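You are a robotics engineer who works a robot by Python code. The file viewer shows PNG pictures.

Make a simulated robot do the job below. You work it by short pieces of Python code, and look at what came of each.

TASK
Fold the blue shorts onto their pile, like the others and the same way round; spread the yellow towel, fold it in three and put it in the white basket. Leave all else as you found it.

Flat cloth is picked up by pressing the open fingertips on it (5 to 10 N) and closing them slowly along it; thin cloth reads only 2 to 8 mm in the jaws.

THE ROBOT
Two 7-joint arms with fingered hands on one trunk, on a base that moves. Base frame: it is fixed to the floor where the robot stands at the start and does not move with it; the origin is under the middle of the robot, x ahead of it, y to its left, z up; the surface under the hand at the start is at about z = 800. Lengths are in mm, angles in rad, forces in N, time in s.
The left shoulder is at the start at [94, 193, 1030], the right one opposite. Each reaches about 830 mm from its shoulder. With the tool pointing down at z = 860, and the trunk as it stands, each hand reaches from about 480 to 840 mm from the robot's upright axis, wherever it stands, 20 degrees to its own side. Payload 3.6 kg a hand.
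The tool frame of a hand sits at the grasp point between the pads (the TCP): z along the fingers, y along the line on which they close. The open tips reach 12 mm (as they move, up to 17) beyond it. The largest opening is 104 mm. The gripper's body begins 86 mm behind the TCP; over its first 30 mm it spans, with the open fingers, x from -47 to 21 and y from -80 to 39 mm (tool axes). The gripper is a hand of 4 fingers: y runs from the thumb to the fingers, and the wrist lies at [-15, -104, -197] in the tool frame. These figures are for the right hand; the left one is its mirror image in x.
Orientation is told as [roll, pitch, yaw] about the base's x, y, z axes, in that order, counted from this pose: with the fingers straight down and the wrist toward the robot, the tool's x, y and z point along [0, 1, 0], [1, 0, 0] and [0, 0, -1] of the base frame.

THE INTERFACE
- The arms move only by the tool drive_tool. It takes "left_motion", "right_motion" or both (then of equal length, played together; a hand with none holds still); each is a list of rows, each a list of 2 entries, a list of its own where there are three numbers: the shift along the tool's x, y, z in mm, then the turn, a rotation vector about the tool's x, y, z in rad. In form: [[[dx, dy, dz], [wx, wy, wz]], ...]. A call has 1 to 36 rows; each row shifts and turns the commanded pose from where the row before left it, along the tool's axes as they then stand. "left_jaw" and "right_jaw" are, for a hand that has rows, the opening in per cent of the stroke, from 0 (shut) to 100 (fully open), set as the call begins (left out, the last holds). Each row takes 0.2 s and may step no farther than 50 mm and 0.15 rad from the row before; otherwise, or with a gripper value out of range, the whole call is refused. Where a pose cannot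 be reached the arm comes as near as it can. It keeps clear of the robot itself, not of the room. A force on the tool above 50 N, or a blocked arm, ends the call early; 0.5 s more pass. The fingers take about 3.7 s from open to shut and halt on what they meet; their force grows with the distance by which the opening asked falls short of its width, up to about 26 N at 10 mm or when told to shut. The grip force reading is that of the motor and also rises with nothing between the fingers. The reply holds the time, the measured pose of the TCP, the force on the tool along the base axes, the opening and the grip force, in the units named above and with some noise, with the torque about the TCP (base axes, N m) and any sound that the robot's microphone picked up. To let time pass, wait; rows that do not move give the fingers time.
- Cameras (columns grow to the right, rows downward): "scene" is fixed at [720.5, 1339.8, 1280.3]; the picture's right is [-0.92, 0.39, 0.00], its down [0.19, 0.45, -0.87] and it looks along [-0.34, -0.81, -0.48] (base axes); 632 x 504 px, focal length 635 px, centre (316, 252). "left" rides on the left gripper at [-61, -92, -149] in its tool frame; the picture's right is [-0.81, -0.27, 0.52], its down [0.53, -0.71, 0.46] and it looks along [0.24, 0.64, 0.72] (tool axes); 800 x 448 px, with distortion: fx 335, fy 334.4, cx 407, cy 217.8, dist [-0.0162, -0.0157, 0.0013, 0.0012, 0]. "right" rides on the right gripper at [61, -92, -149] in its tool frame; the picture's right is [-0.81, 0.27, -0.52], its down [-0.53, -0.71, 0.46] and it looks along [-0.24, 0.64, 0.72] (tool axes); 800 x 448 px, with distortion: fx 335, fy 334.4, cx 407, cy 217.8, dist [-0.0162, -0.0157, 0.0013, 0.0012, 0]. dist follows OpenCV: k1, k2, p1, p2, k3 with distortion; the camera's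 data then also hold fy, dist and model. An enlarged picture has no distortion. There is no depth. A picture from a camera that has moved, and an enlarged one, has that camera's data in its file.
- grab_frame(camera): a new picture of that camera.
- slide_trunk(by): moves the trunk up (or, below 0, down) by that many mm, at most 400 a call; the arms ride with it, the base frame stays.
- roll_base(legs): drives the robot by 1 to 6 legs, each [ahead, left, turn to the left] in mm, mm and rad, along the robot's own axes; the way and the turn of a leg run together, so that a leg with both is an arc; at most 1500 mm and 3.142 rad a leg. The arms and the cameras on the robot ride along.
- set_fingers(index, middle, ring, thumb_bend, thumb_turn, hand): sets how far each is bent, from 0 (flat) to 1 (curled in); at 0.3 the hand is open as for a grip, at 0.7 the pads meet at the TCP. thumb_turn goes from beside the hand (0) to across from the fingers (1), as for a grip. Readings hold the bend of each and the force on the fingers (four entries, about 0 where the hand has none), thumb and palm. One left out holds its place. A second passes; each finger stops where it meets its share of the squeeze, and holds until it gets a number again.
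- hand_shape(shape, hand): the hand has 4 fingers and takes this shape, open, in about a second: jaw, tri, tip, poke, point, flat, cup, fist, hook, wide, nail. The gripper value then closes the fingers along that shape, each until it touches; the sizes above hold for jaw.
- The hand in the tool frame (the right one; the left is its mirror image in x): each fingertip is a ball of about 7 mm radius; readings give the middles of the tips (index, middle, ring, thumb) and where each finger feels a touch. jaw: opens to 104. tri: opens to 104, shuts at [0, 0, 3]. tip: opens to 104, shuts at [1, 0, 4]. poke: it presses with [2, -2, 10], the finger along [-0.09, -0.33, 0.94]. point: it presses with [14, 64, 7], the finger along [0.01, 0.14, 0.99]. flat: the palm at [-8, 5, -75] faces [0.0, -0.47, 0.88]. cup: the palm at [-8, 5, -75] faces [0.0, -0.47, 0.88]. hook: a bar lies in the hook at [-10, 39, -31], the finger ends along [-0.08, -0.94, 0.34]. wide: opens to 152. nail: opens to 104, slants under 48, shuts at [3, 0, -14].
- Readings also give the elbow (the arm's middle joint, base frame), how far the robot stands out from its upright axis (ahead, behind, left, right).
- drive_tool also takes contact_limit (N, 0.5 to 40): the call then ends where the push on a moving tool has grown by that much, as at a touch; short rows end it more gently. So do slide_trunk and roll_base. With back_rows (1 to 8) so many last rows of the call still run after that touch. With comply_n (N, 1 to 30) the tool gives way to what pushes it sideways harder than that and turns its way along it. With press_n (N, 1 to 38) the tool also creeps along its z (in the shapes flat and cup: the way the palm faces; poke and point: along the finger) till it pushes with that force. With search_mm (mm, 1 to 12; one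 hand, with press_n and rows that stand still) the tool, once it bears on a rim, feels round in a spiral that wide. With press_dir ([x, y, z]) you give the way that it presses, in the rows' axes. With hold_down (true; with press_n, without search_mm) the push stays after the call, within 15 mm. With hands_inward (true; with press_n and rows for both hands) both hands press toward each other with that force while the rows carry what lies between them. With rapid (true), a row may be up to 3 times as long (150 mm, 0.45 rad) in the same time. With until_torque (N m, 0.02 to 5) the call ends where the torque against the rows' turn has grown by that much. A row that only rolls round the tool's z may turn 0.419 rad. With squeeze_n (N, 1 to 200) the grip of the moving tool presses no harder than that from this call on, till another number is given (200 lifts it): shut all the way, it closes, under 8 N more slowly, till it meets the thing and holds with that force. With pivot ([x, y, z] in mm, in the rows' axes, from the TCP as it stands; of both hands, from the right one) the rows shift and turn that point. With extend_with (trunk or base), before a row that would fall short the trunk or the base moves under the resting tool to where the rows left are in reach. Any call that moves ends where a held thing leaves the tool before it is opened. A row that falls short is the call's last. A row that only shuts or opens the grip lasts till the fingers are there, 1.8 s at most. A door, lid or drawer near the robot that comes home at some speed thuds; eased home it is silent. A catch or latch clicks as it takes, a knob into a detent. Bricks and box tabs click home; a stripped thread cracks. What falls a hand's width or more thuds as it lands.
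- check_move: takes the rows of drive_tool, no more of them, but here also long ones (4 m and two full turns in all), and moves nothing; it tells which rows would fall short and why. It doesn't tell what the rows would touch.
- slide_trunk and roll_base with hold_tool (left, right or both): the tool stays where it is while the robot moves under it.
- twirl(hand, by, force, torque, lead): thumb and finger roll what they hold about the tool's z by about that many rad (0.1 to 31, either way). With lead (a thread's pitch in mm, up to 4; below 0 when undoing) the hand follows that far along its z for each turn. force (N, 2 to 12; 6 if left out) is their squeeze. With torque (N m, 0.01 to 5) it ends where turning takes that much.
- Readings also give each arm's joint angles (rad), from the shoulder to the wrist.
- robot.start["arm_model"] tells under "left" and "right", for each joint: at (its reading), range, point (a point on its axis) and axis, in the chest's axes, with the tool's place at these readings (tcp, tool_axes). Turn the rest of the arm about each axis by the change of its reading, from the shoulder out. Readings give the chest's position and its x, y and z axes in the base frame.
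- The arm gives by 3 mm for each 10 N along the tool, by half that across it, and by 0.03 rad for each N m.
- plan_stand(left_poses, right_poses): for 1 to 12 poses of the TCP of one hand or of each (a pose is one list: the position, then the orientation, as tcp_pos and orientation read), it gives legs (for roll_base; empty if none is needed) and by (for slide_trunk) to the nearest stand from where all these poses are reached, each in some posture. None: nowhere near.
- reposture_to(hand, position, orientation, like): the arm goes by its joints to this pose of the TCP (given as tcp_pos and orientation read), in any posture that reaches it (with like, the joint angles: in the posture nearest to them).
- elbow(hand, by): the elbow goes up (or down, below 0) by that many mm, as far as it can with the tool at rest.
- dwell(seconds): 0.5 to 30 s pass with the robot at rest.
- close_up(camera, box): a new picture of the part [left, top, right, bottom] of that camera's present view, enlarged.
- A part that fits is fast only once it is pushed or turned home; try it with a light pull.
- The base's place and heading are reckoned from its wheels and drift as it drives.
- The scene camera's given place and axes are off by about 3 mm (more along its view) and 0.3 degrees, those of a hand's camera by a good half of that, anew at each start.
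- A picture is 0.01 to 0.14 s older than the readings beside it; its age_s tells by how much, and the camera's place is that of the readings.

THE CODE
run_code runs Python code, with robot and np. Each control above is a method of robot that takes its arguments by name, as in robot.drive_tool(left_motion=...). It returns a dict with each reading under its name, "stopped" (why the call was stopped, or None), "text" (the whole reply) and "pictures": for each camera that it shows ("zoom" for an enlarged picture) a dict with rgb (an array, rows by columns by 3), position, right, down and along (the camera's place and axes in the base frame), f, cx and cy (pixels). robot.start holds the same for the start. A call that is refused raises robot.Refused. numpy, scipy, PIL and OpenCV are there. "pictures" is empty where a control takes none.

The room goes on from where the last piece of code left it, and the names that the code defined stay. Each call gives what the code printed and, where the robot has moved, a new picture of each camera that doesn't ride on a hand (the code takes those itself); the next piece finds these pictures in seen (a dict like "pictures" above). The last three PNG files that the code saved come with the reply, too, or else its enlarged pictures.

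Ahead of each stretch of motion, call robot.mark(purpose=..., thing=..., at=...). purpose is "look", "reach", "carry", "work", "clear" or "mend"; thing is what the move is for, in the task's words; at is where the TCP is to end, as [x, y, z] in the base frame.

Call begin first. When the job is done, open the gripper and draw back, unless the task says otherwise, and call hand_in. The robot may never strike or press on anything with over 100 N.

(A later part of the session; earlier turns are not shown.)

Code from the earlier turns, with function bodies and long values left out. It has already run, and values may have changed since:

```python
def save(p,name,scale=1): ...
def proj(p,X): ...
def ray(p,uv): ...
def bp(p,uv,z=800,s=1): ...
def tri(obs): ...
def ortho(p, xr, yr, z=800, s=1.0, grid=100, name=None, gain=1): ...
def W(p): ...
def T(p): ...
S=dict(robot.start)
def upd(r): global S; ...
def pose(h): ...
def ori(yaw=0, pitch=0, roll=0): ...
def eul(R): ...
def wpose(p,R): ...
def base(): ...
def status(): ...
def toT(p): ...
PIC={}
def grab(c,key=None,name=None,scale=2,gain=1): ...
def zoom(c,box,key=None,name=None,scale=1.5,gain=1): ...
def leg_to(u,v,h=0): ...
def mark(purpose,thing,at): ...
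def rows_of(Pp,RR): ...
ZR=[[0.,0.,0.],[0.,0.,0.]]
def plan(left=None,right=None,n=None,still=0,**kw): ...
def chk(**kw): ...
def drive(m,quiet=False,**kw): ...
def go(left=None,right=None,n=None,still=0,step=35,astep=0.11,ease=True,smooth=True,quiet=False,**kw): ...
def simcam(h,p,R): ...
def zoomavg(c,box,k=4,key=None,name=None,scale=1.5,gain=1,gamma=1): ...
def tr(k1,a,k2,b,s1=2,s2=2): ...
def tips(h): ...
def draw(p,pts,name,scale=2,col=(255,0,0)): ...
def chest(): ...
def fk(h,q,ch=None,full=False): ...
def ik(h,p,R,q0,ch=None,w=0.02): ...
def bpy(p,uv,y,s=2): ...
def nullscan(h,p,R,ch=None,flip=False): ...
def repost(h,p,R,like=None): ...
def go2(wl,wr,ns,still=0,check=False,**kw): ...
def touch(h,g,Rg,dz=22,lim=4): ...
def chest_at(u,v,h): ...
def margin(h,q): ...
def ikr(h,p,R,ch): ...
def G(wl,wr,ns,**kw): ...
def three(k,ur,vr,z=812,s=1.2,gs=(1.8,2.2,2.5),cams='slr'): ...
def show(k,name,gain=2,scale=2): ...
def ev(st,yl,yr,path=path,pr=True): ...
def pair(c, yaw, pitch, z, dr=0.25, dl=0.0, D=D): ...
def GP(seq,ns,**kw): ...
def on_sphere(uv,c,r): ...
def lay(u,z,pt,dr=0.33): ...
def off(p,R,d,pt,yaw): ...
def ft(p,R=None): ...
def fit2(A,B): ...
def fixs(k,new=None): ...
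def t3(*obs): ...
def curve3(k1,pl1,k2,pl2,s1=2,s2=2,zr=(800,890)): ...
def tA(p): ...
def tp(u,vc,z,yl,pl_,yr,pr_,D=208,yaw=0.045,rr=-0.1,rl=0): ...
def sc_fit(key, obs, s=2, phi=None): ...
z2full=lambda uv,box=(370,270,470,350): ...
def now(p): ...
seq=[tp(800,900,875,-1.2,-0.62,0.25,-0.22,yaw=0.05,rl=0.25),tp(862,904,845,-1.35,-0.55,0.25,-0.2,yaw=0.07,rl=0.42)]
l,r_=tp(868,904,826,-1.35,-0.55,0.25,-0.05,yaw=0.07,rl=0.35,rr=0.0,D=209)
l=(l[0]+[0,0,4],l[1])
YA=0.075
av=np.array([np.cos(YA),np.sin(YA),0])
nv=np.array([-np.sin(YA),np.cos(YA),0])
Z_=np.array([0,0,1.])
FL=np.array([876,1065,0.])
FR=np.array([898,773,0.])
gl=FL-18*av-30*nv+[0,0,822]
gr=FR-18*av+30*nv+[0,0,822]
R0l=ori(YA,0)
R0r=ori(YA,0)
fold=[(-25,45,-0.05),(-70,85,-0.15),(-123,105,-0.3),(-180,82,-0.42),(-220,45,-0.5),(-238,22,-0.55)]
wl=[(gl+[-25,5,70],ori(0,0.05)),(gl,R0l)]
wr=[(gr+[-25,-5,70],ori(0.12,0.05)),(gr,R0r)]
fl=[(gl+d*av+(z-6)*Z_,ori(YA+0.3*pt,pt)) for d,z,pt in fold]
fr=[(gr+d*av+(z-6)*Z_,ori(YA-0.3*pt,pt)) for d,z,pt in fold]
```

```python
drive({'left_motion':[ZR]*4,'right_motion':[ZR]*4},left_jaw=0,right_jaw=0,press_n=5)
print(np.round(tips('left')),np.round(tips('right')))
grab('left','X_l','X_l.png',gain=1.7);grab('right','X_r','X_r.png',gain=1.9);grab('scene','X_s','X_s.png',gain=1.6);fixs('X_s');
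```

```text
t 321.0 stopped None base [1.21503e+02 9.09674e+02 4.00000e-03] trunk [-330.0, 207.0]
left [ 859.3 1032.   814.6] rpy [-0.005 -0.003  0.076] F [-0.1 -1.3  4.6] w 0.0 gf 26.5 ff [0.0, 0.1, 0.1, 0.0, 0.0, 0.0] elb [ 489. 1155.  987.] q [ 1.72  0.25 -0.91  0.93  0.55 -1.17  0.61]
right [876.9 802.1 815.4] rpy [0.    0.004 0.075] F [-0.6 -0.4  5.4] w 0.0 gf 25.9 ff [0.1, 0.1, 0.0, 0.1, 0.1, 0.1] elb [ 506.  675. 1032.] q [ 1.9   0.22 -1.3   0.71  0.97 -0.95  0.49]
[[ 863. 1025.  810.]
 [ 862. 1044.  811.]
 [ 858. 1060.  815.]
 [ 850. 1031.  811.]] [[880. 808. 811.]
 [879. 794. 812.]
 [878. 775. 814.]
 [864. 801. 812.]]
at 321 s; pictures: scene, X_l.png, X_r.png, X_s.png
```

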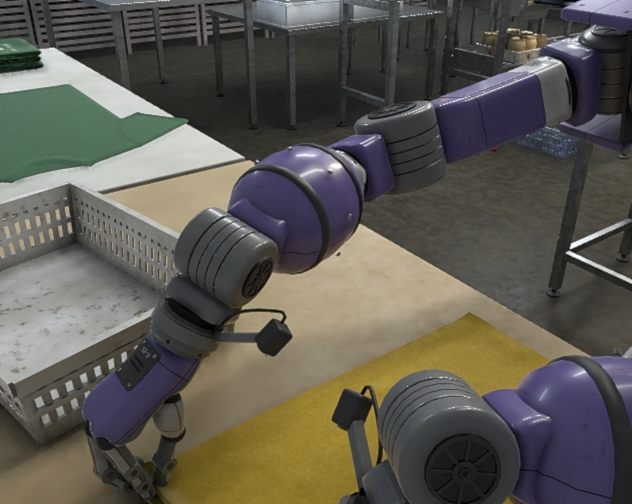

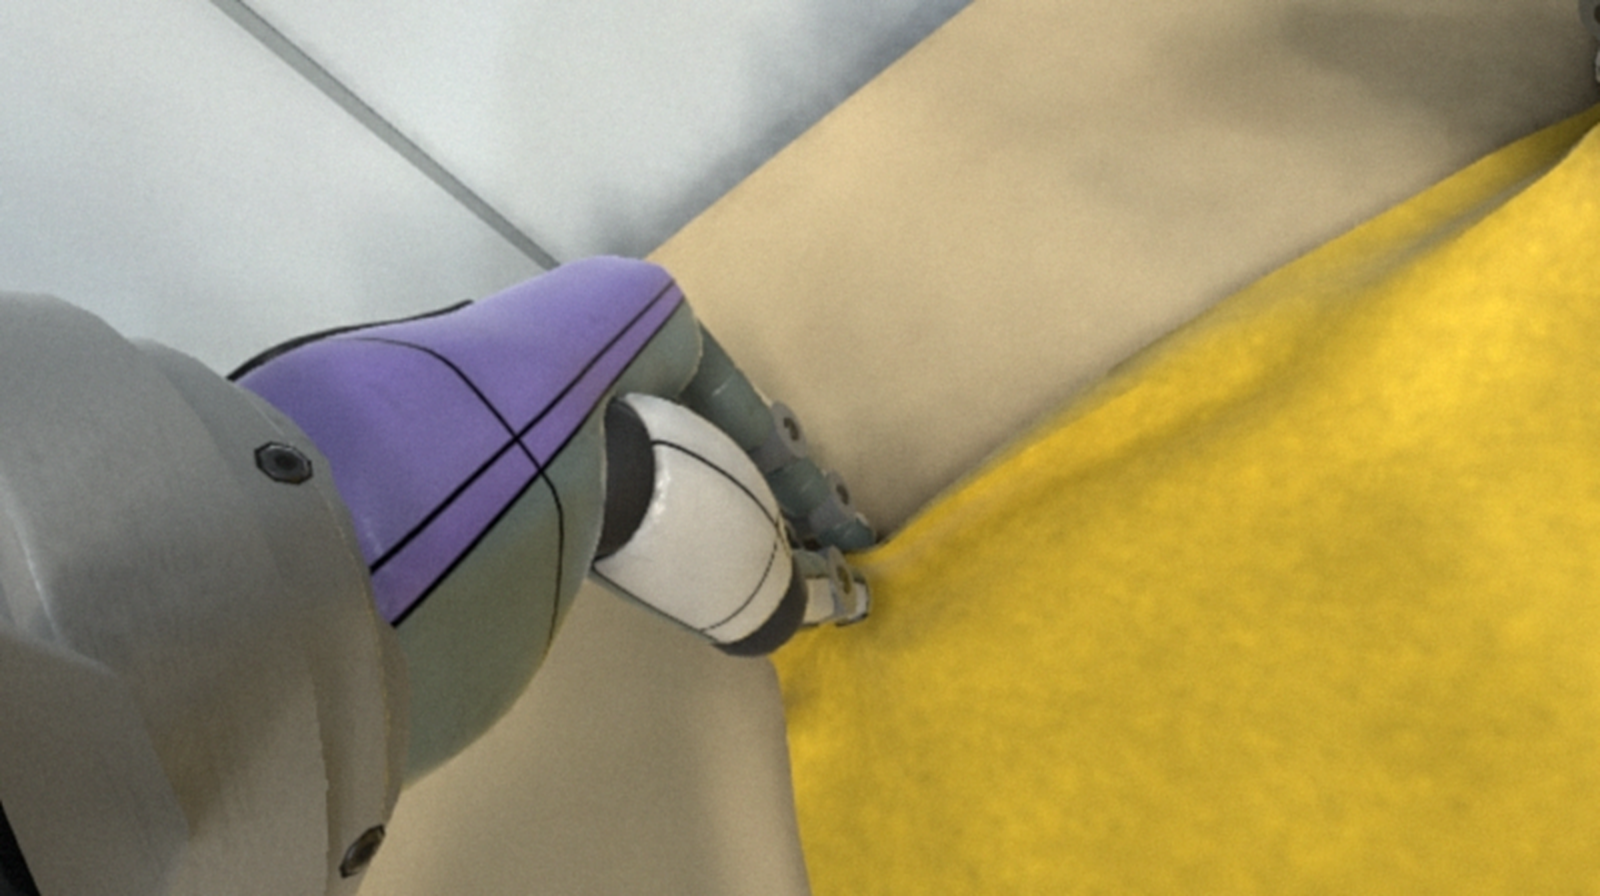

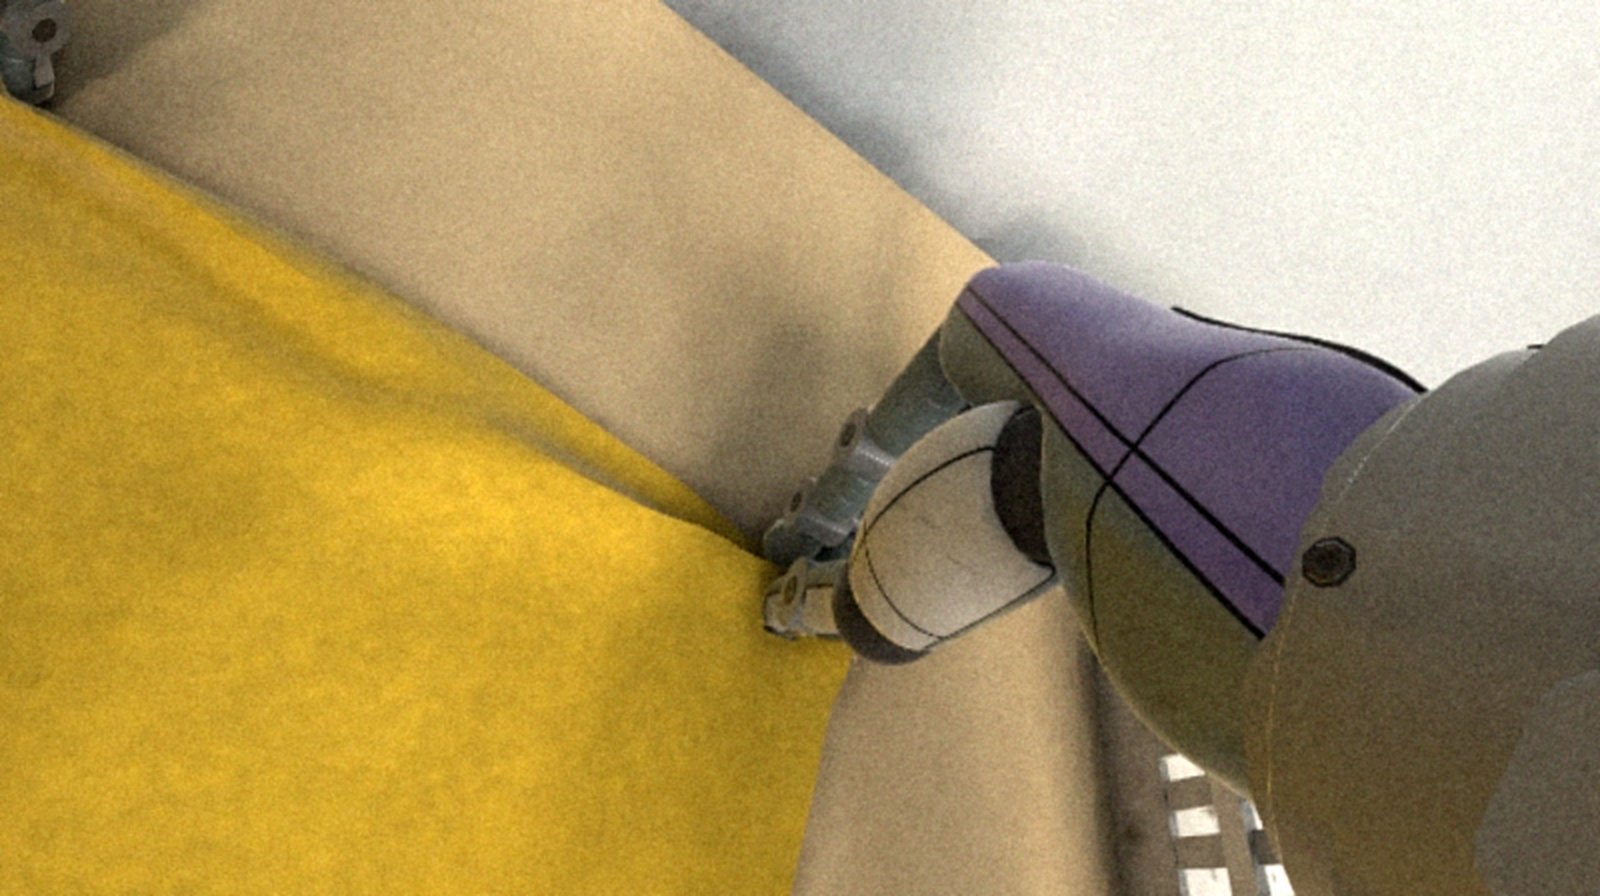

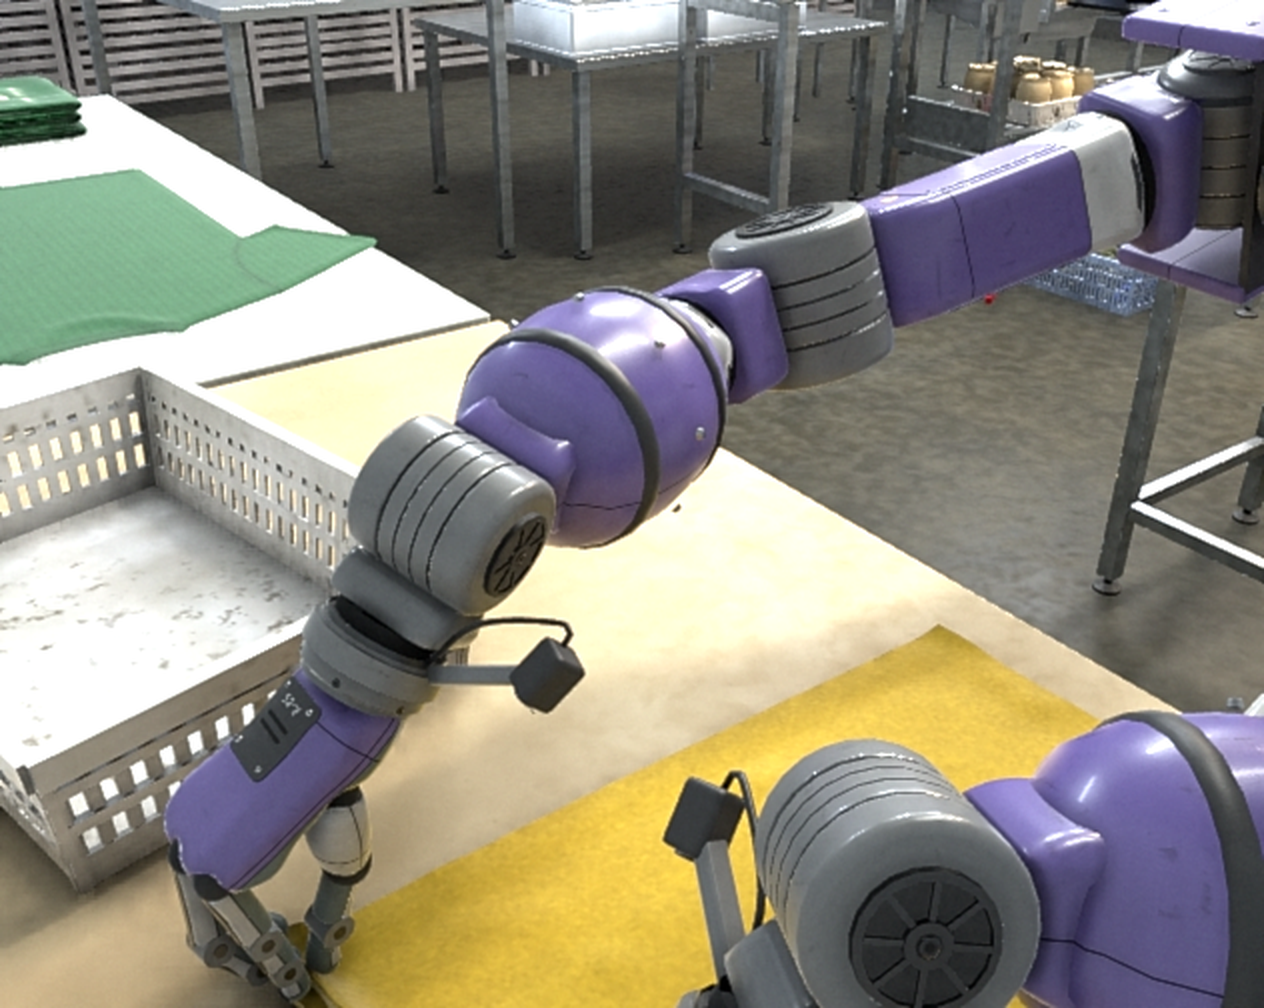

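```python
print('NR',np.round(bp(PIC['X_s'],(938,625),805,2)))
mark('work','yellow towel',fr[-1][0])
r=G(fl[:3],fr[:3],[3,2,3])
grab('left','X_l','X_l.png',gain=1.7);grab('right','X_r','X_r.png',gain=1.9);grab('scene','X_s','X_s.png',gain=1.6);fixs('X_s');
```

```text
NR [423. 735. 805.]
t 323.1 stopped None base [1.21503e+02 9.09674e+02 4.00000e-03] trunk [-330.0, 207.0]
left [ 738.  1025.   918.4] rpy [ 0.    -0.3   -0.016] F [ 0.3 -0.3 -0.1] w 0.0 gf 26.0 ff [0.1, 0.0, 0.0, 0.0, 0.0, 0.1] elb [ 431. 1262.  959.] q [ 1.53  0.61 -0.86  1.96  0.4  -1.47  0.91]
right [755.3 791.7 918.5] rpy [ 0.002 -0.304  0.163] F [-0.1 -0.2 -0.4] w 0.0 gf 26.1 ff [0.1, 0.0, 0.1, 0.1, 0.0, 0.0] elb [ 436.  516. 1036.] q [ 1.85  0.78 -1.26  1.88  0.63 -1.14  1.01]
at 323 s; pictures: scene, X_l.png, X_r.png, X_s.png
```

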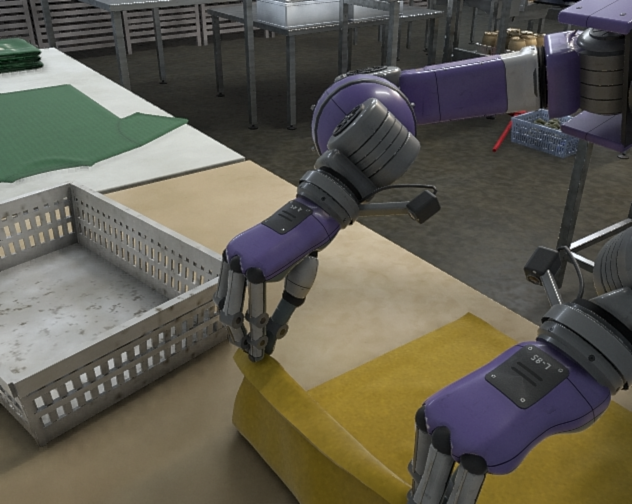

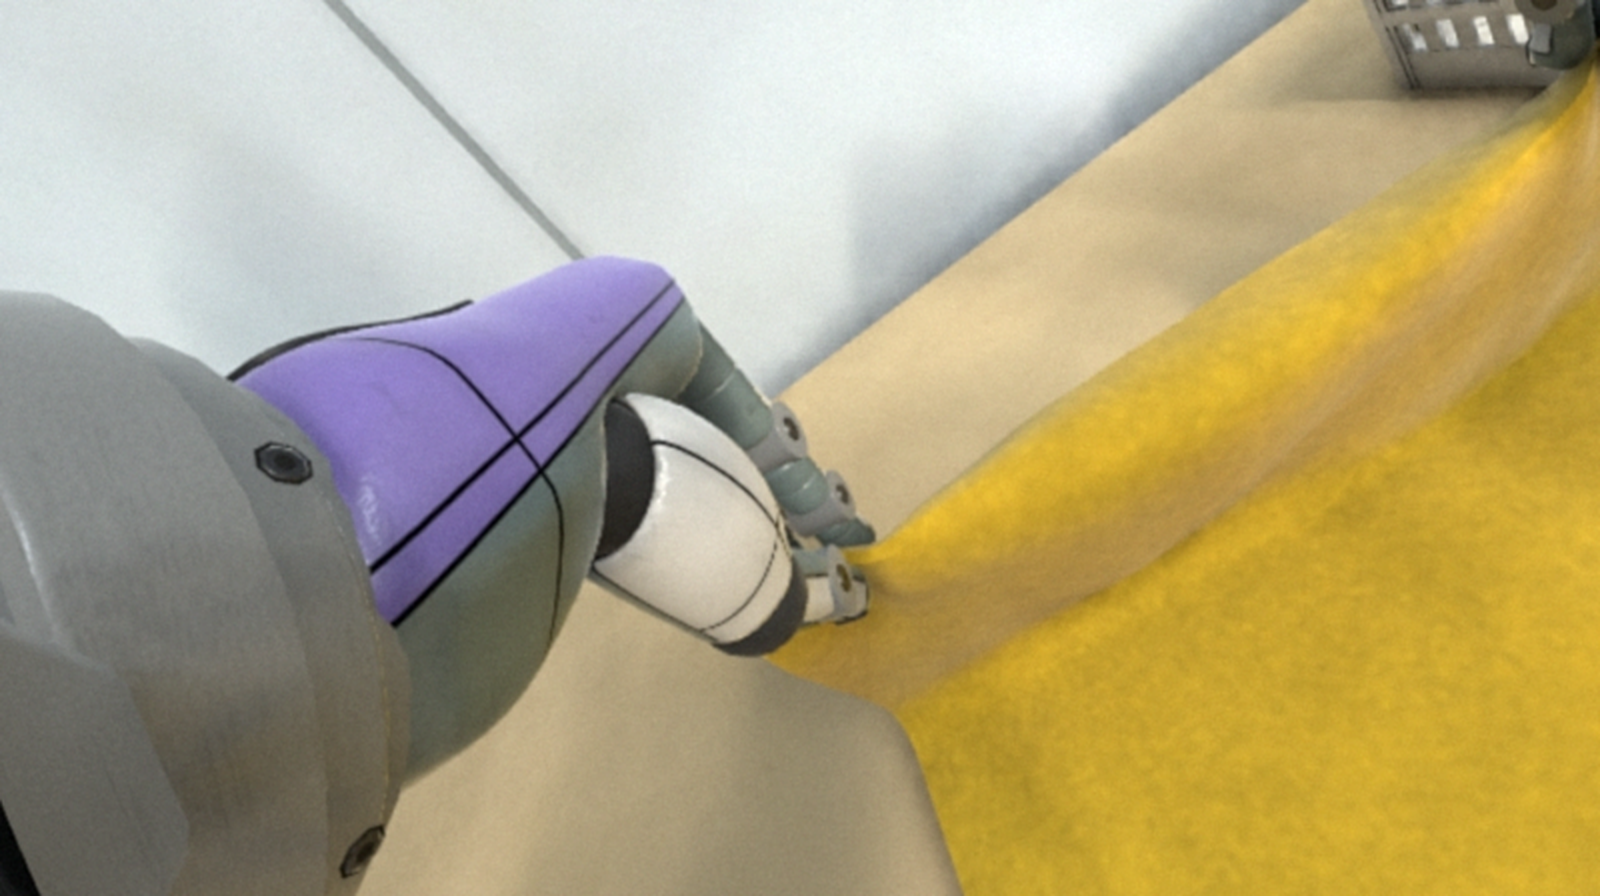

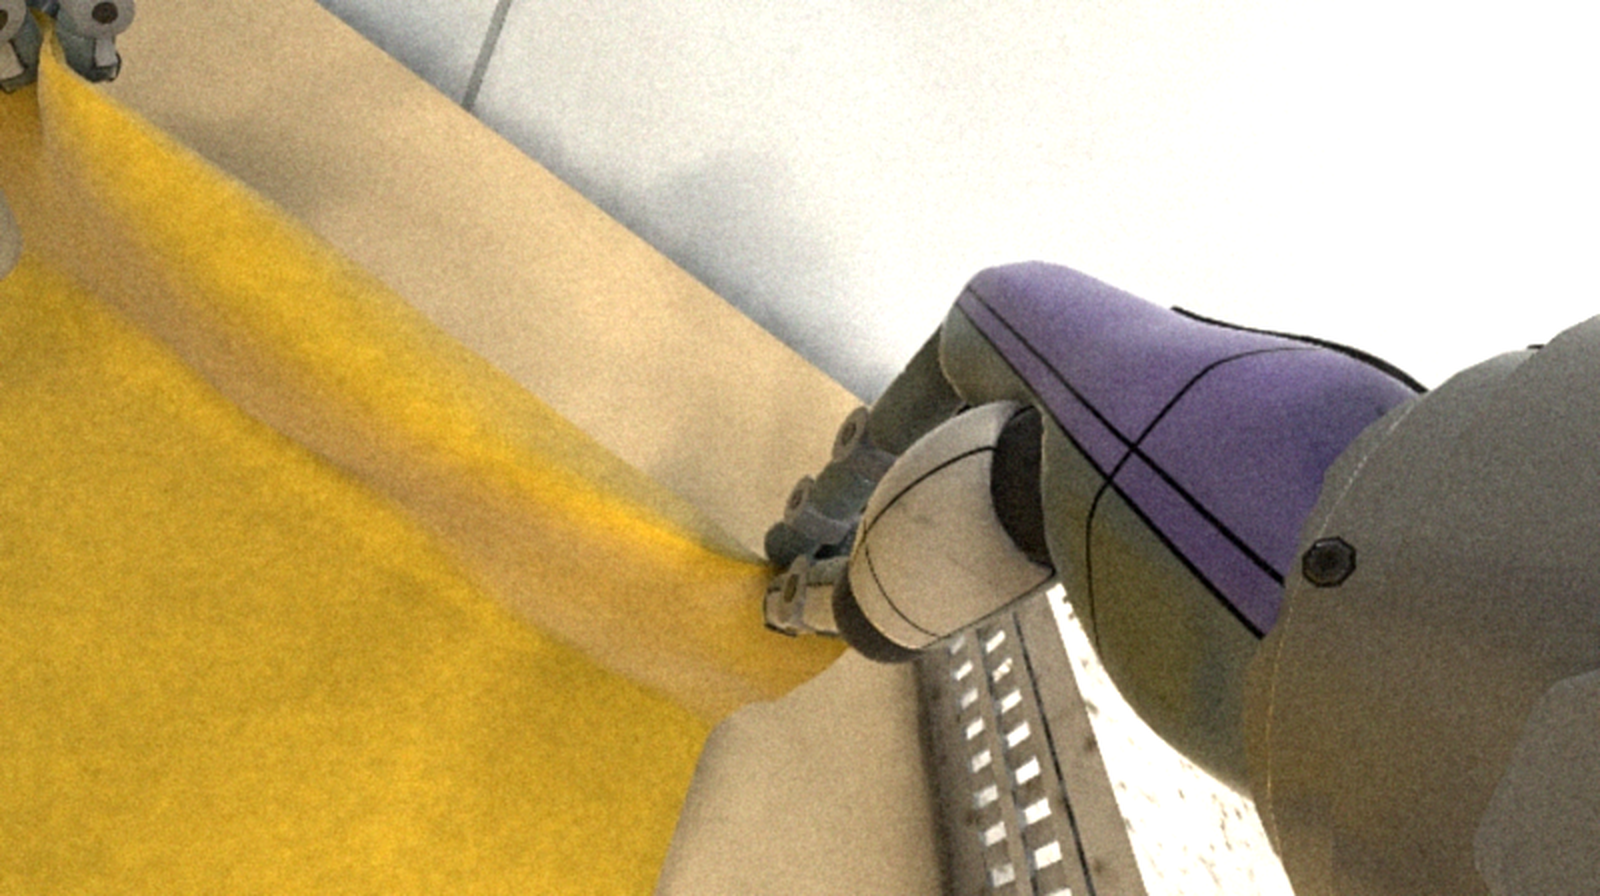

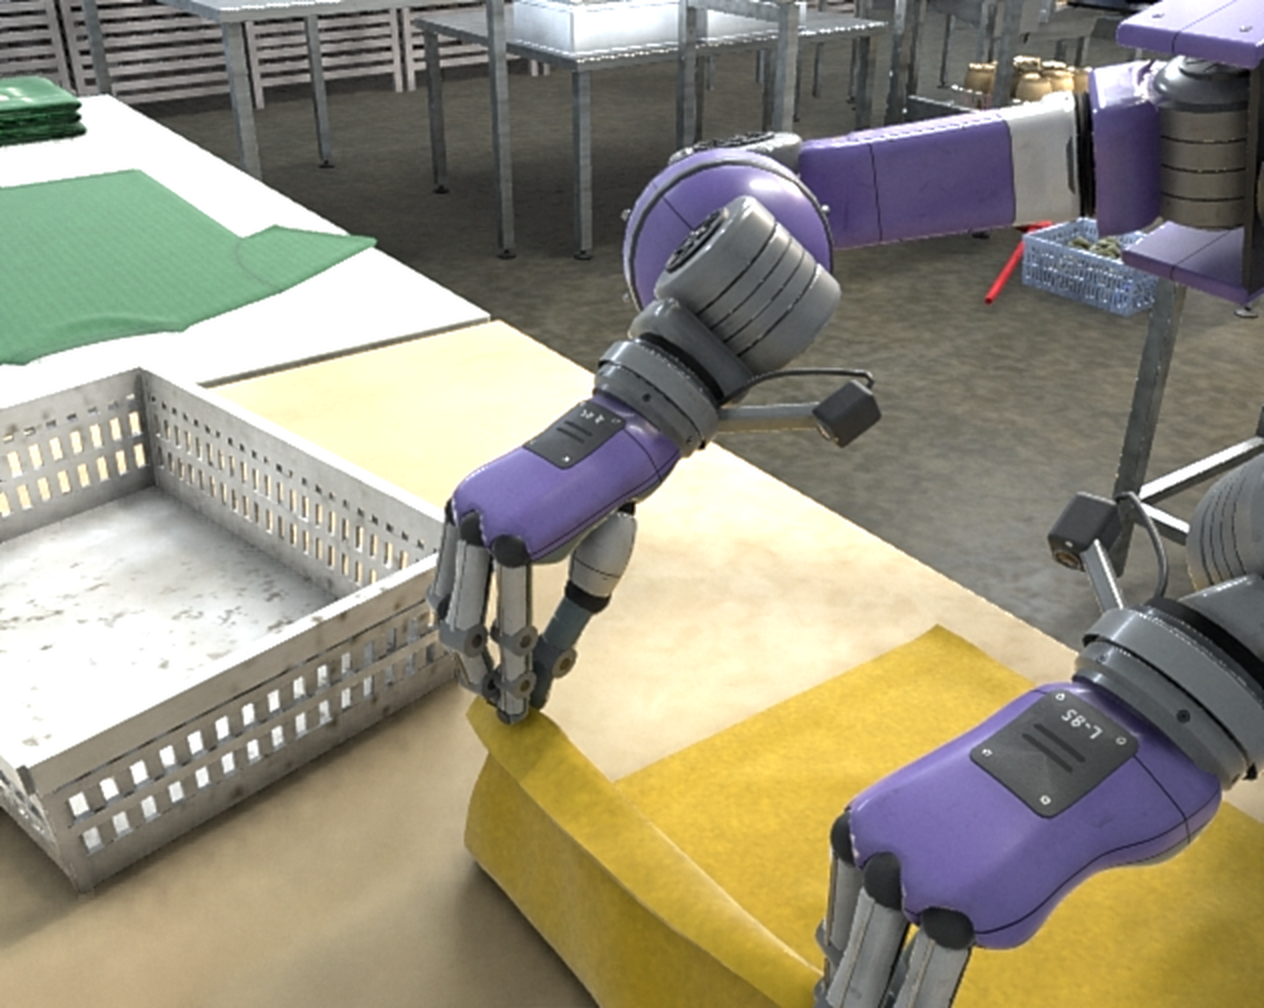

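```python
fold2=[(-187,86,-0.42),(-233,50,-0.5),(-257,26,-0.55)]
fl=[(gl+d*av+(z-6)*Z_,ori(YA+0.4*pt,pt)) for d,z,pt in fold2];fr=[(gr+d*av+(z-6)*Z_,ori(YA-0.4*pt,pt)) for d,z,pt in fold2]
mark('work','yellow towel',fr[-1][0])
r=G(fl,fr,[3,2,2])
grab('left','X_l','X_l.png',gain=1.7);grab('right','X_r','X_r.png',gain=1.9);grab('scene','X_s','X_s.png',gain=1.6);fixs('X_s');
```

```text
t 325.3 stopped None base [1.21503e+02 9.09674e+02 4.00000e-03] trunk [-330.0, 207.0]
left [ 603.8 1014.7  841.5] rpy [ 0.003 -0.548 -0.144] F [ 0.4 -0.5  0.1] w 0.0 gf 25.9 ff [0.0, 0.1, 0.0, 0.0, 0.0, 0.0] elb [ 314. 1323.  909.] q [ 1.04  0.87 -1.01  2.44 -0.21 -1.27  1.19]
right [620.9 783.  841.3] rpy [ 0.002 -0.548  0.303] F [-0.2 -0.2 -0.5] w 0.0 gf 26.2 ff [0.0, 0.0, 0.0, 0.0, 0.0, 0.1] elb [326. 448. 989.] q [ 1.37  1.11 -1.31  2.38 -0.13 -0.96  1.38]
at 325 s; pictures: scene, X_l.png, X_r.png, X_s.png
```

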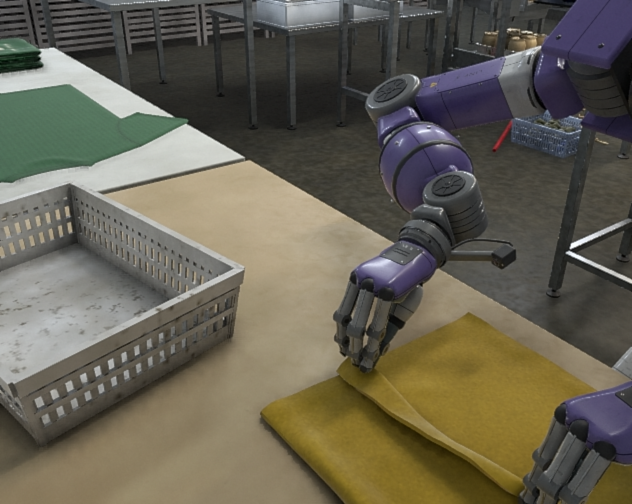

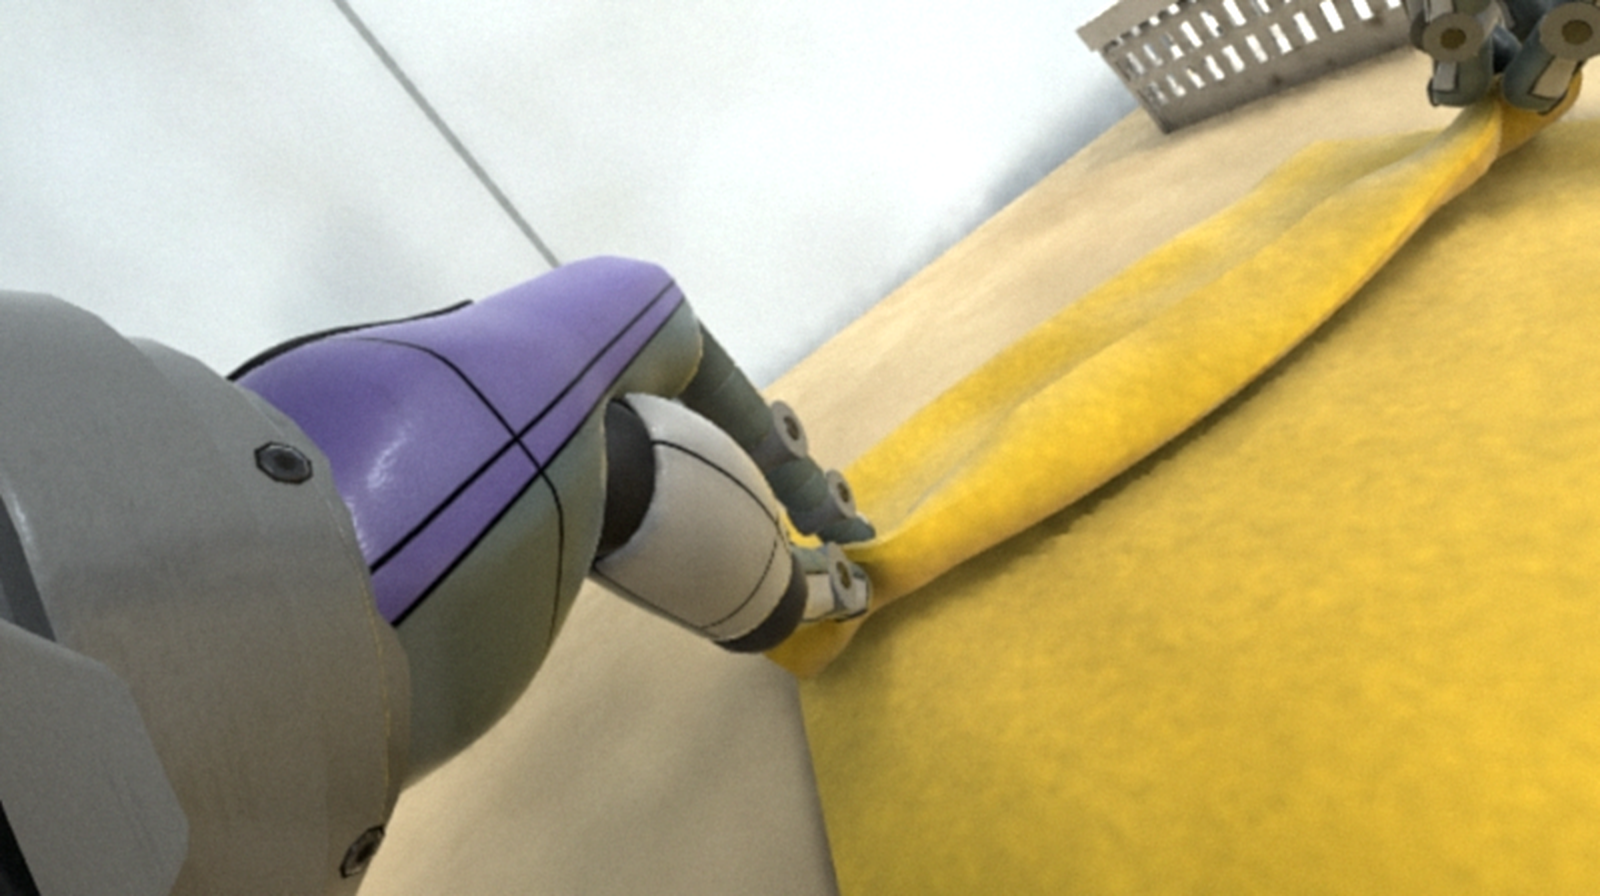

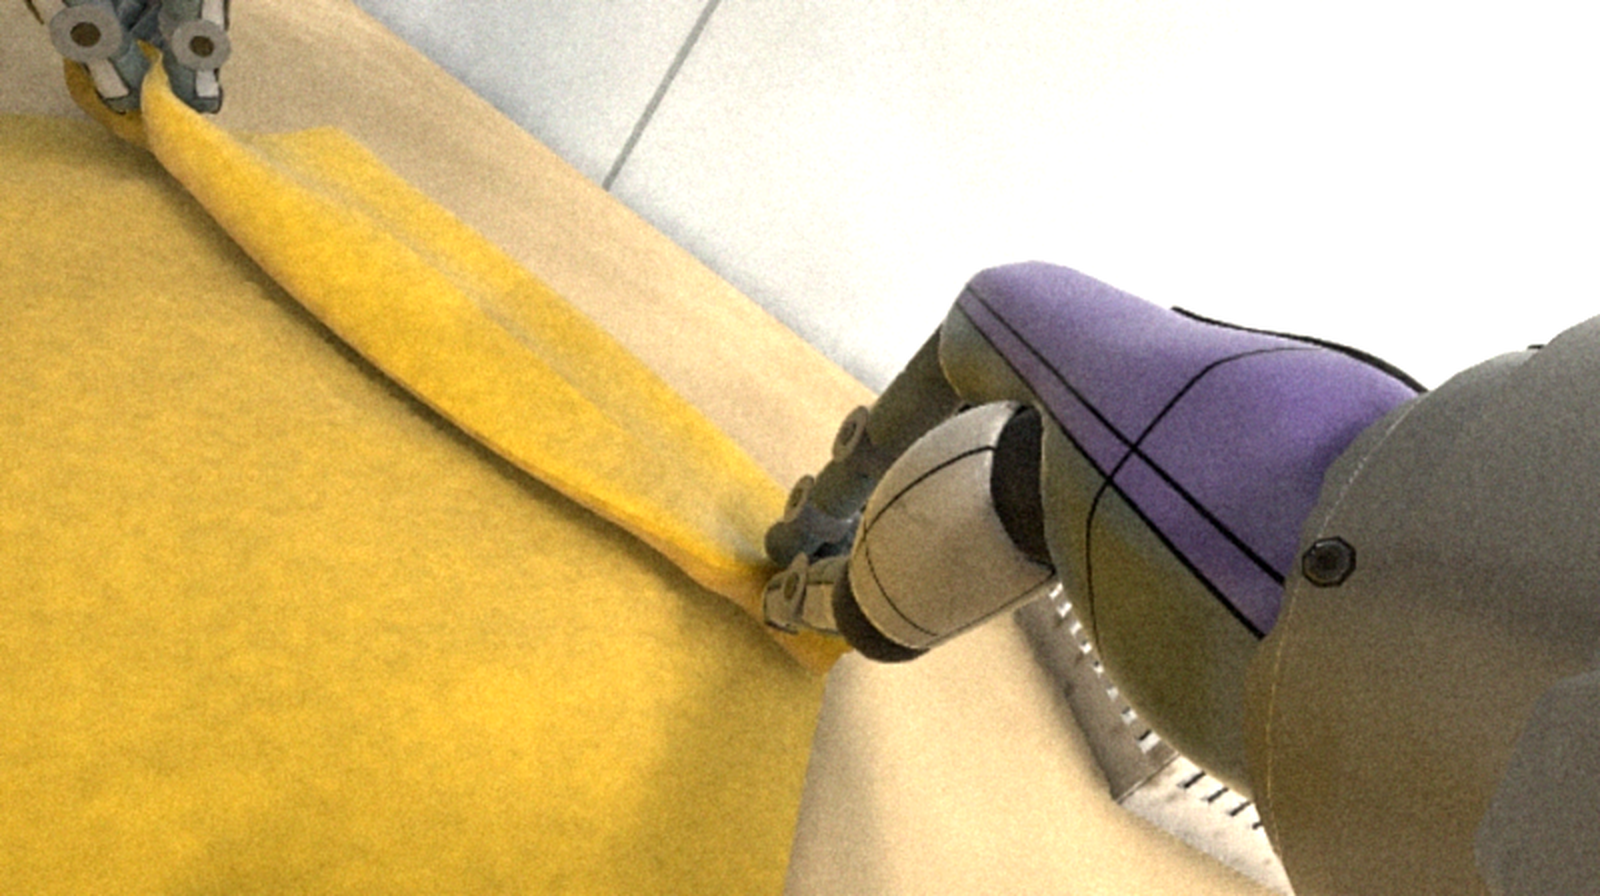

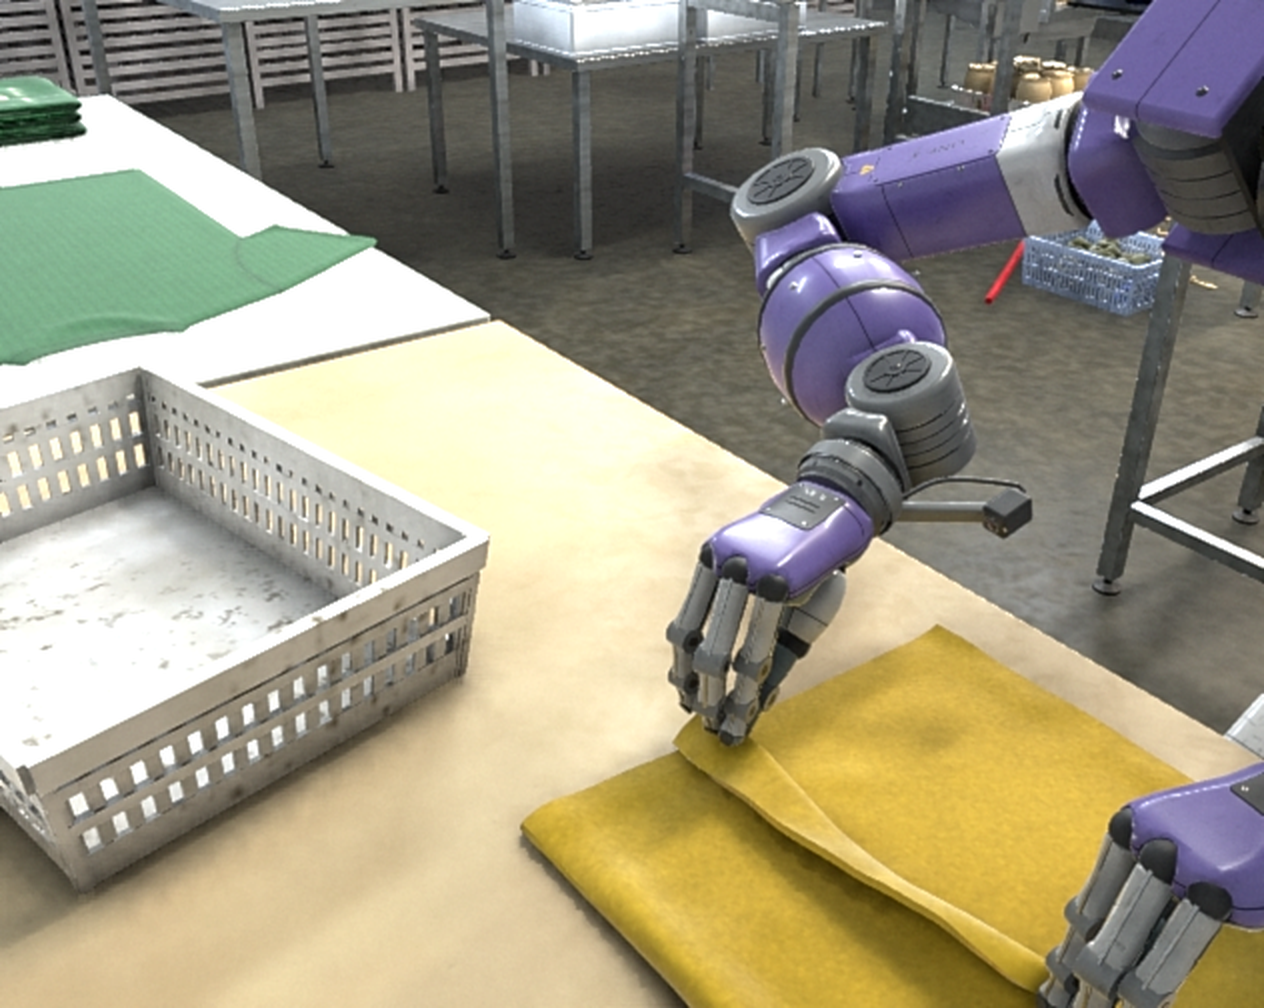

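```python
print('crease',np.round(bp(PIC['X_s'],(522,828),808,2)),'NR',np.round(bp(PIC['X_s'],(937,626),805,2)))
pl,Rl_=pose('left');pr,Rr_=pose('right')
mark('clear','yellow towel',pr+[-15,0,12])
r=G([(pl+[0,0,2],Rl_),(pl-14*av+[0,0,10],ori(-0.2,-0.45))],[(pr+[0,0,2],Rr_),(pr-14*av+[0,0,10],ori(0.35,-0.45))],[3,2],left_jaw=38,right_jaw=38)
grab('left','X_l','X_l.png',gain=1.7);grab('right','X_r','X_r.png',gain=1.9);grab('scene','X_s','X_s.png',gain=1.6);fixs('X_s');
```

```text
crease [745. 764. 808.] NR [424. 735. 805.]
t 327.7 stopped None base [1.21503e+02 9.09674e+02 4.00000e-03] trunk [-330.0, 207.0]
left [ 590.2 1014.2  851.8] rpy [ 0.002 -0.452 -0.205] F [ 0.5 -0.4 -0.1] w 39.2 gf 0.1 ff [0.0, 0.0, 0.0, 0.0, 0.0, 0.0] elb [ 323. 1333.  925.] q [ 1.11  0.91 -0.97  2.5   0.01 -1.31  1.12]
right [607.3 781.  851.8] rpy [-0.005 -0.456  0.349] F [-0.1 -0.3  0. ] w 40.3 gf 0.2 ff [0.1, 0.1, 0.0, 0.0, 0.0, 0.1] elb [ 329.  442. 1011.] q [ 1.5   1.15 -1.35  2.43  0.09 -0.97  1.28]
at 328 s; pictures: scene, X_l.png, X_r.png, X_s.png
```

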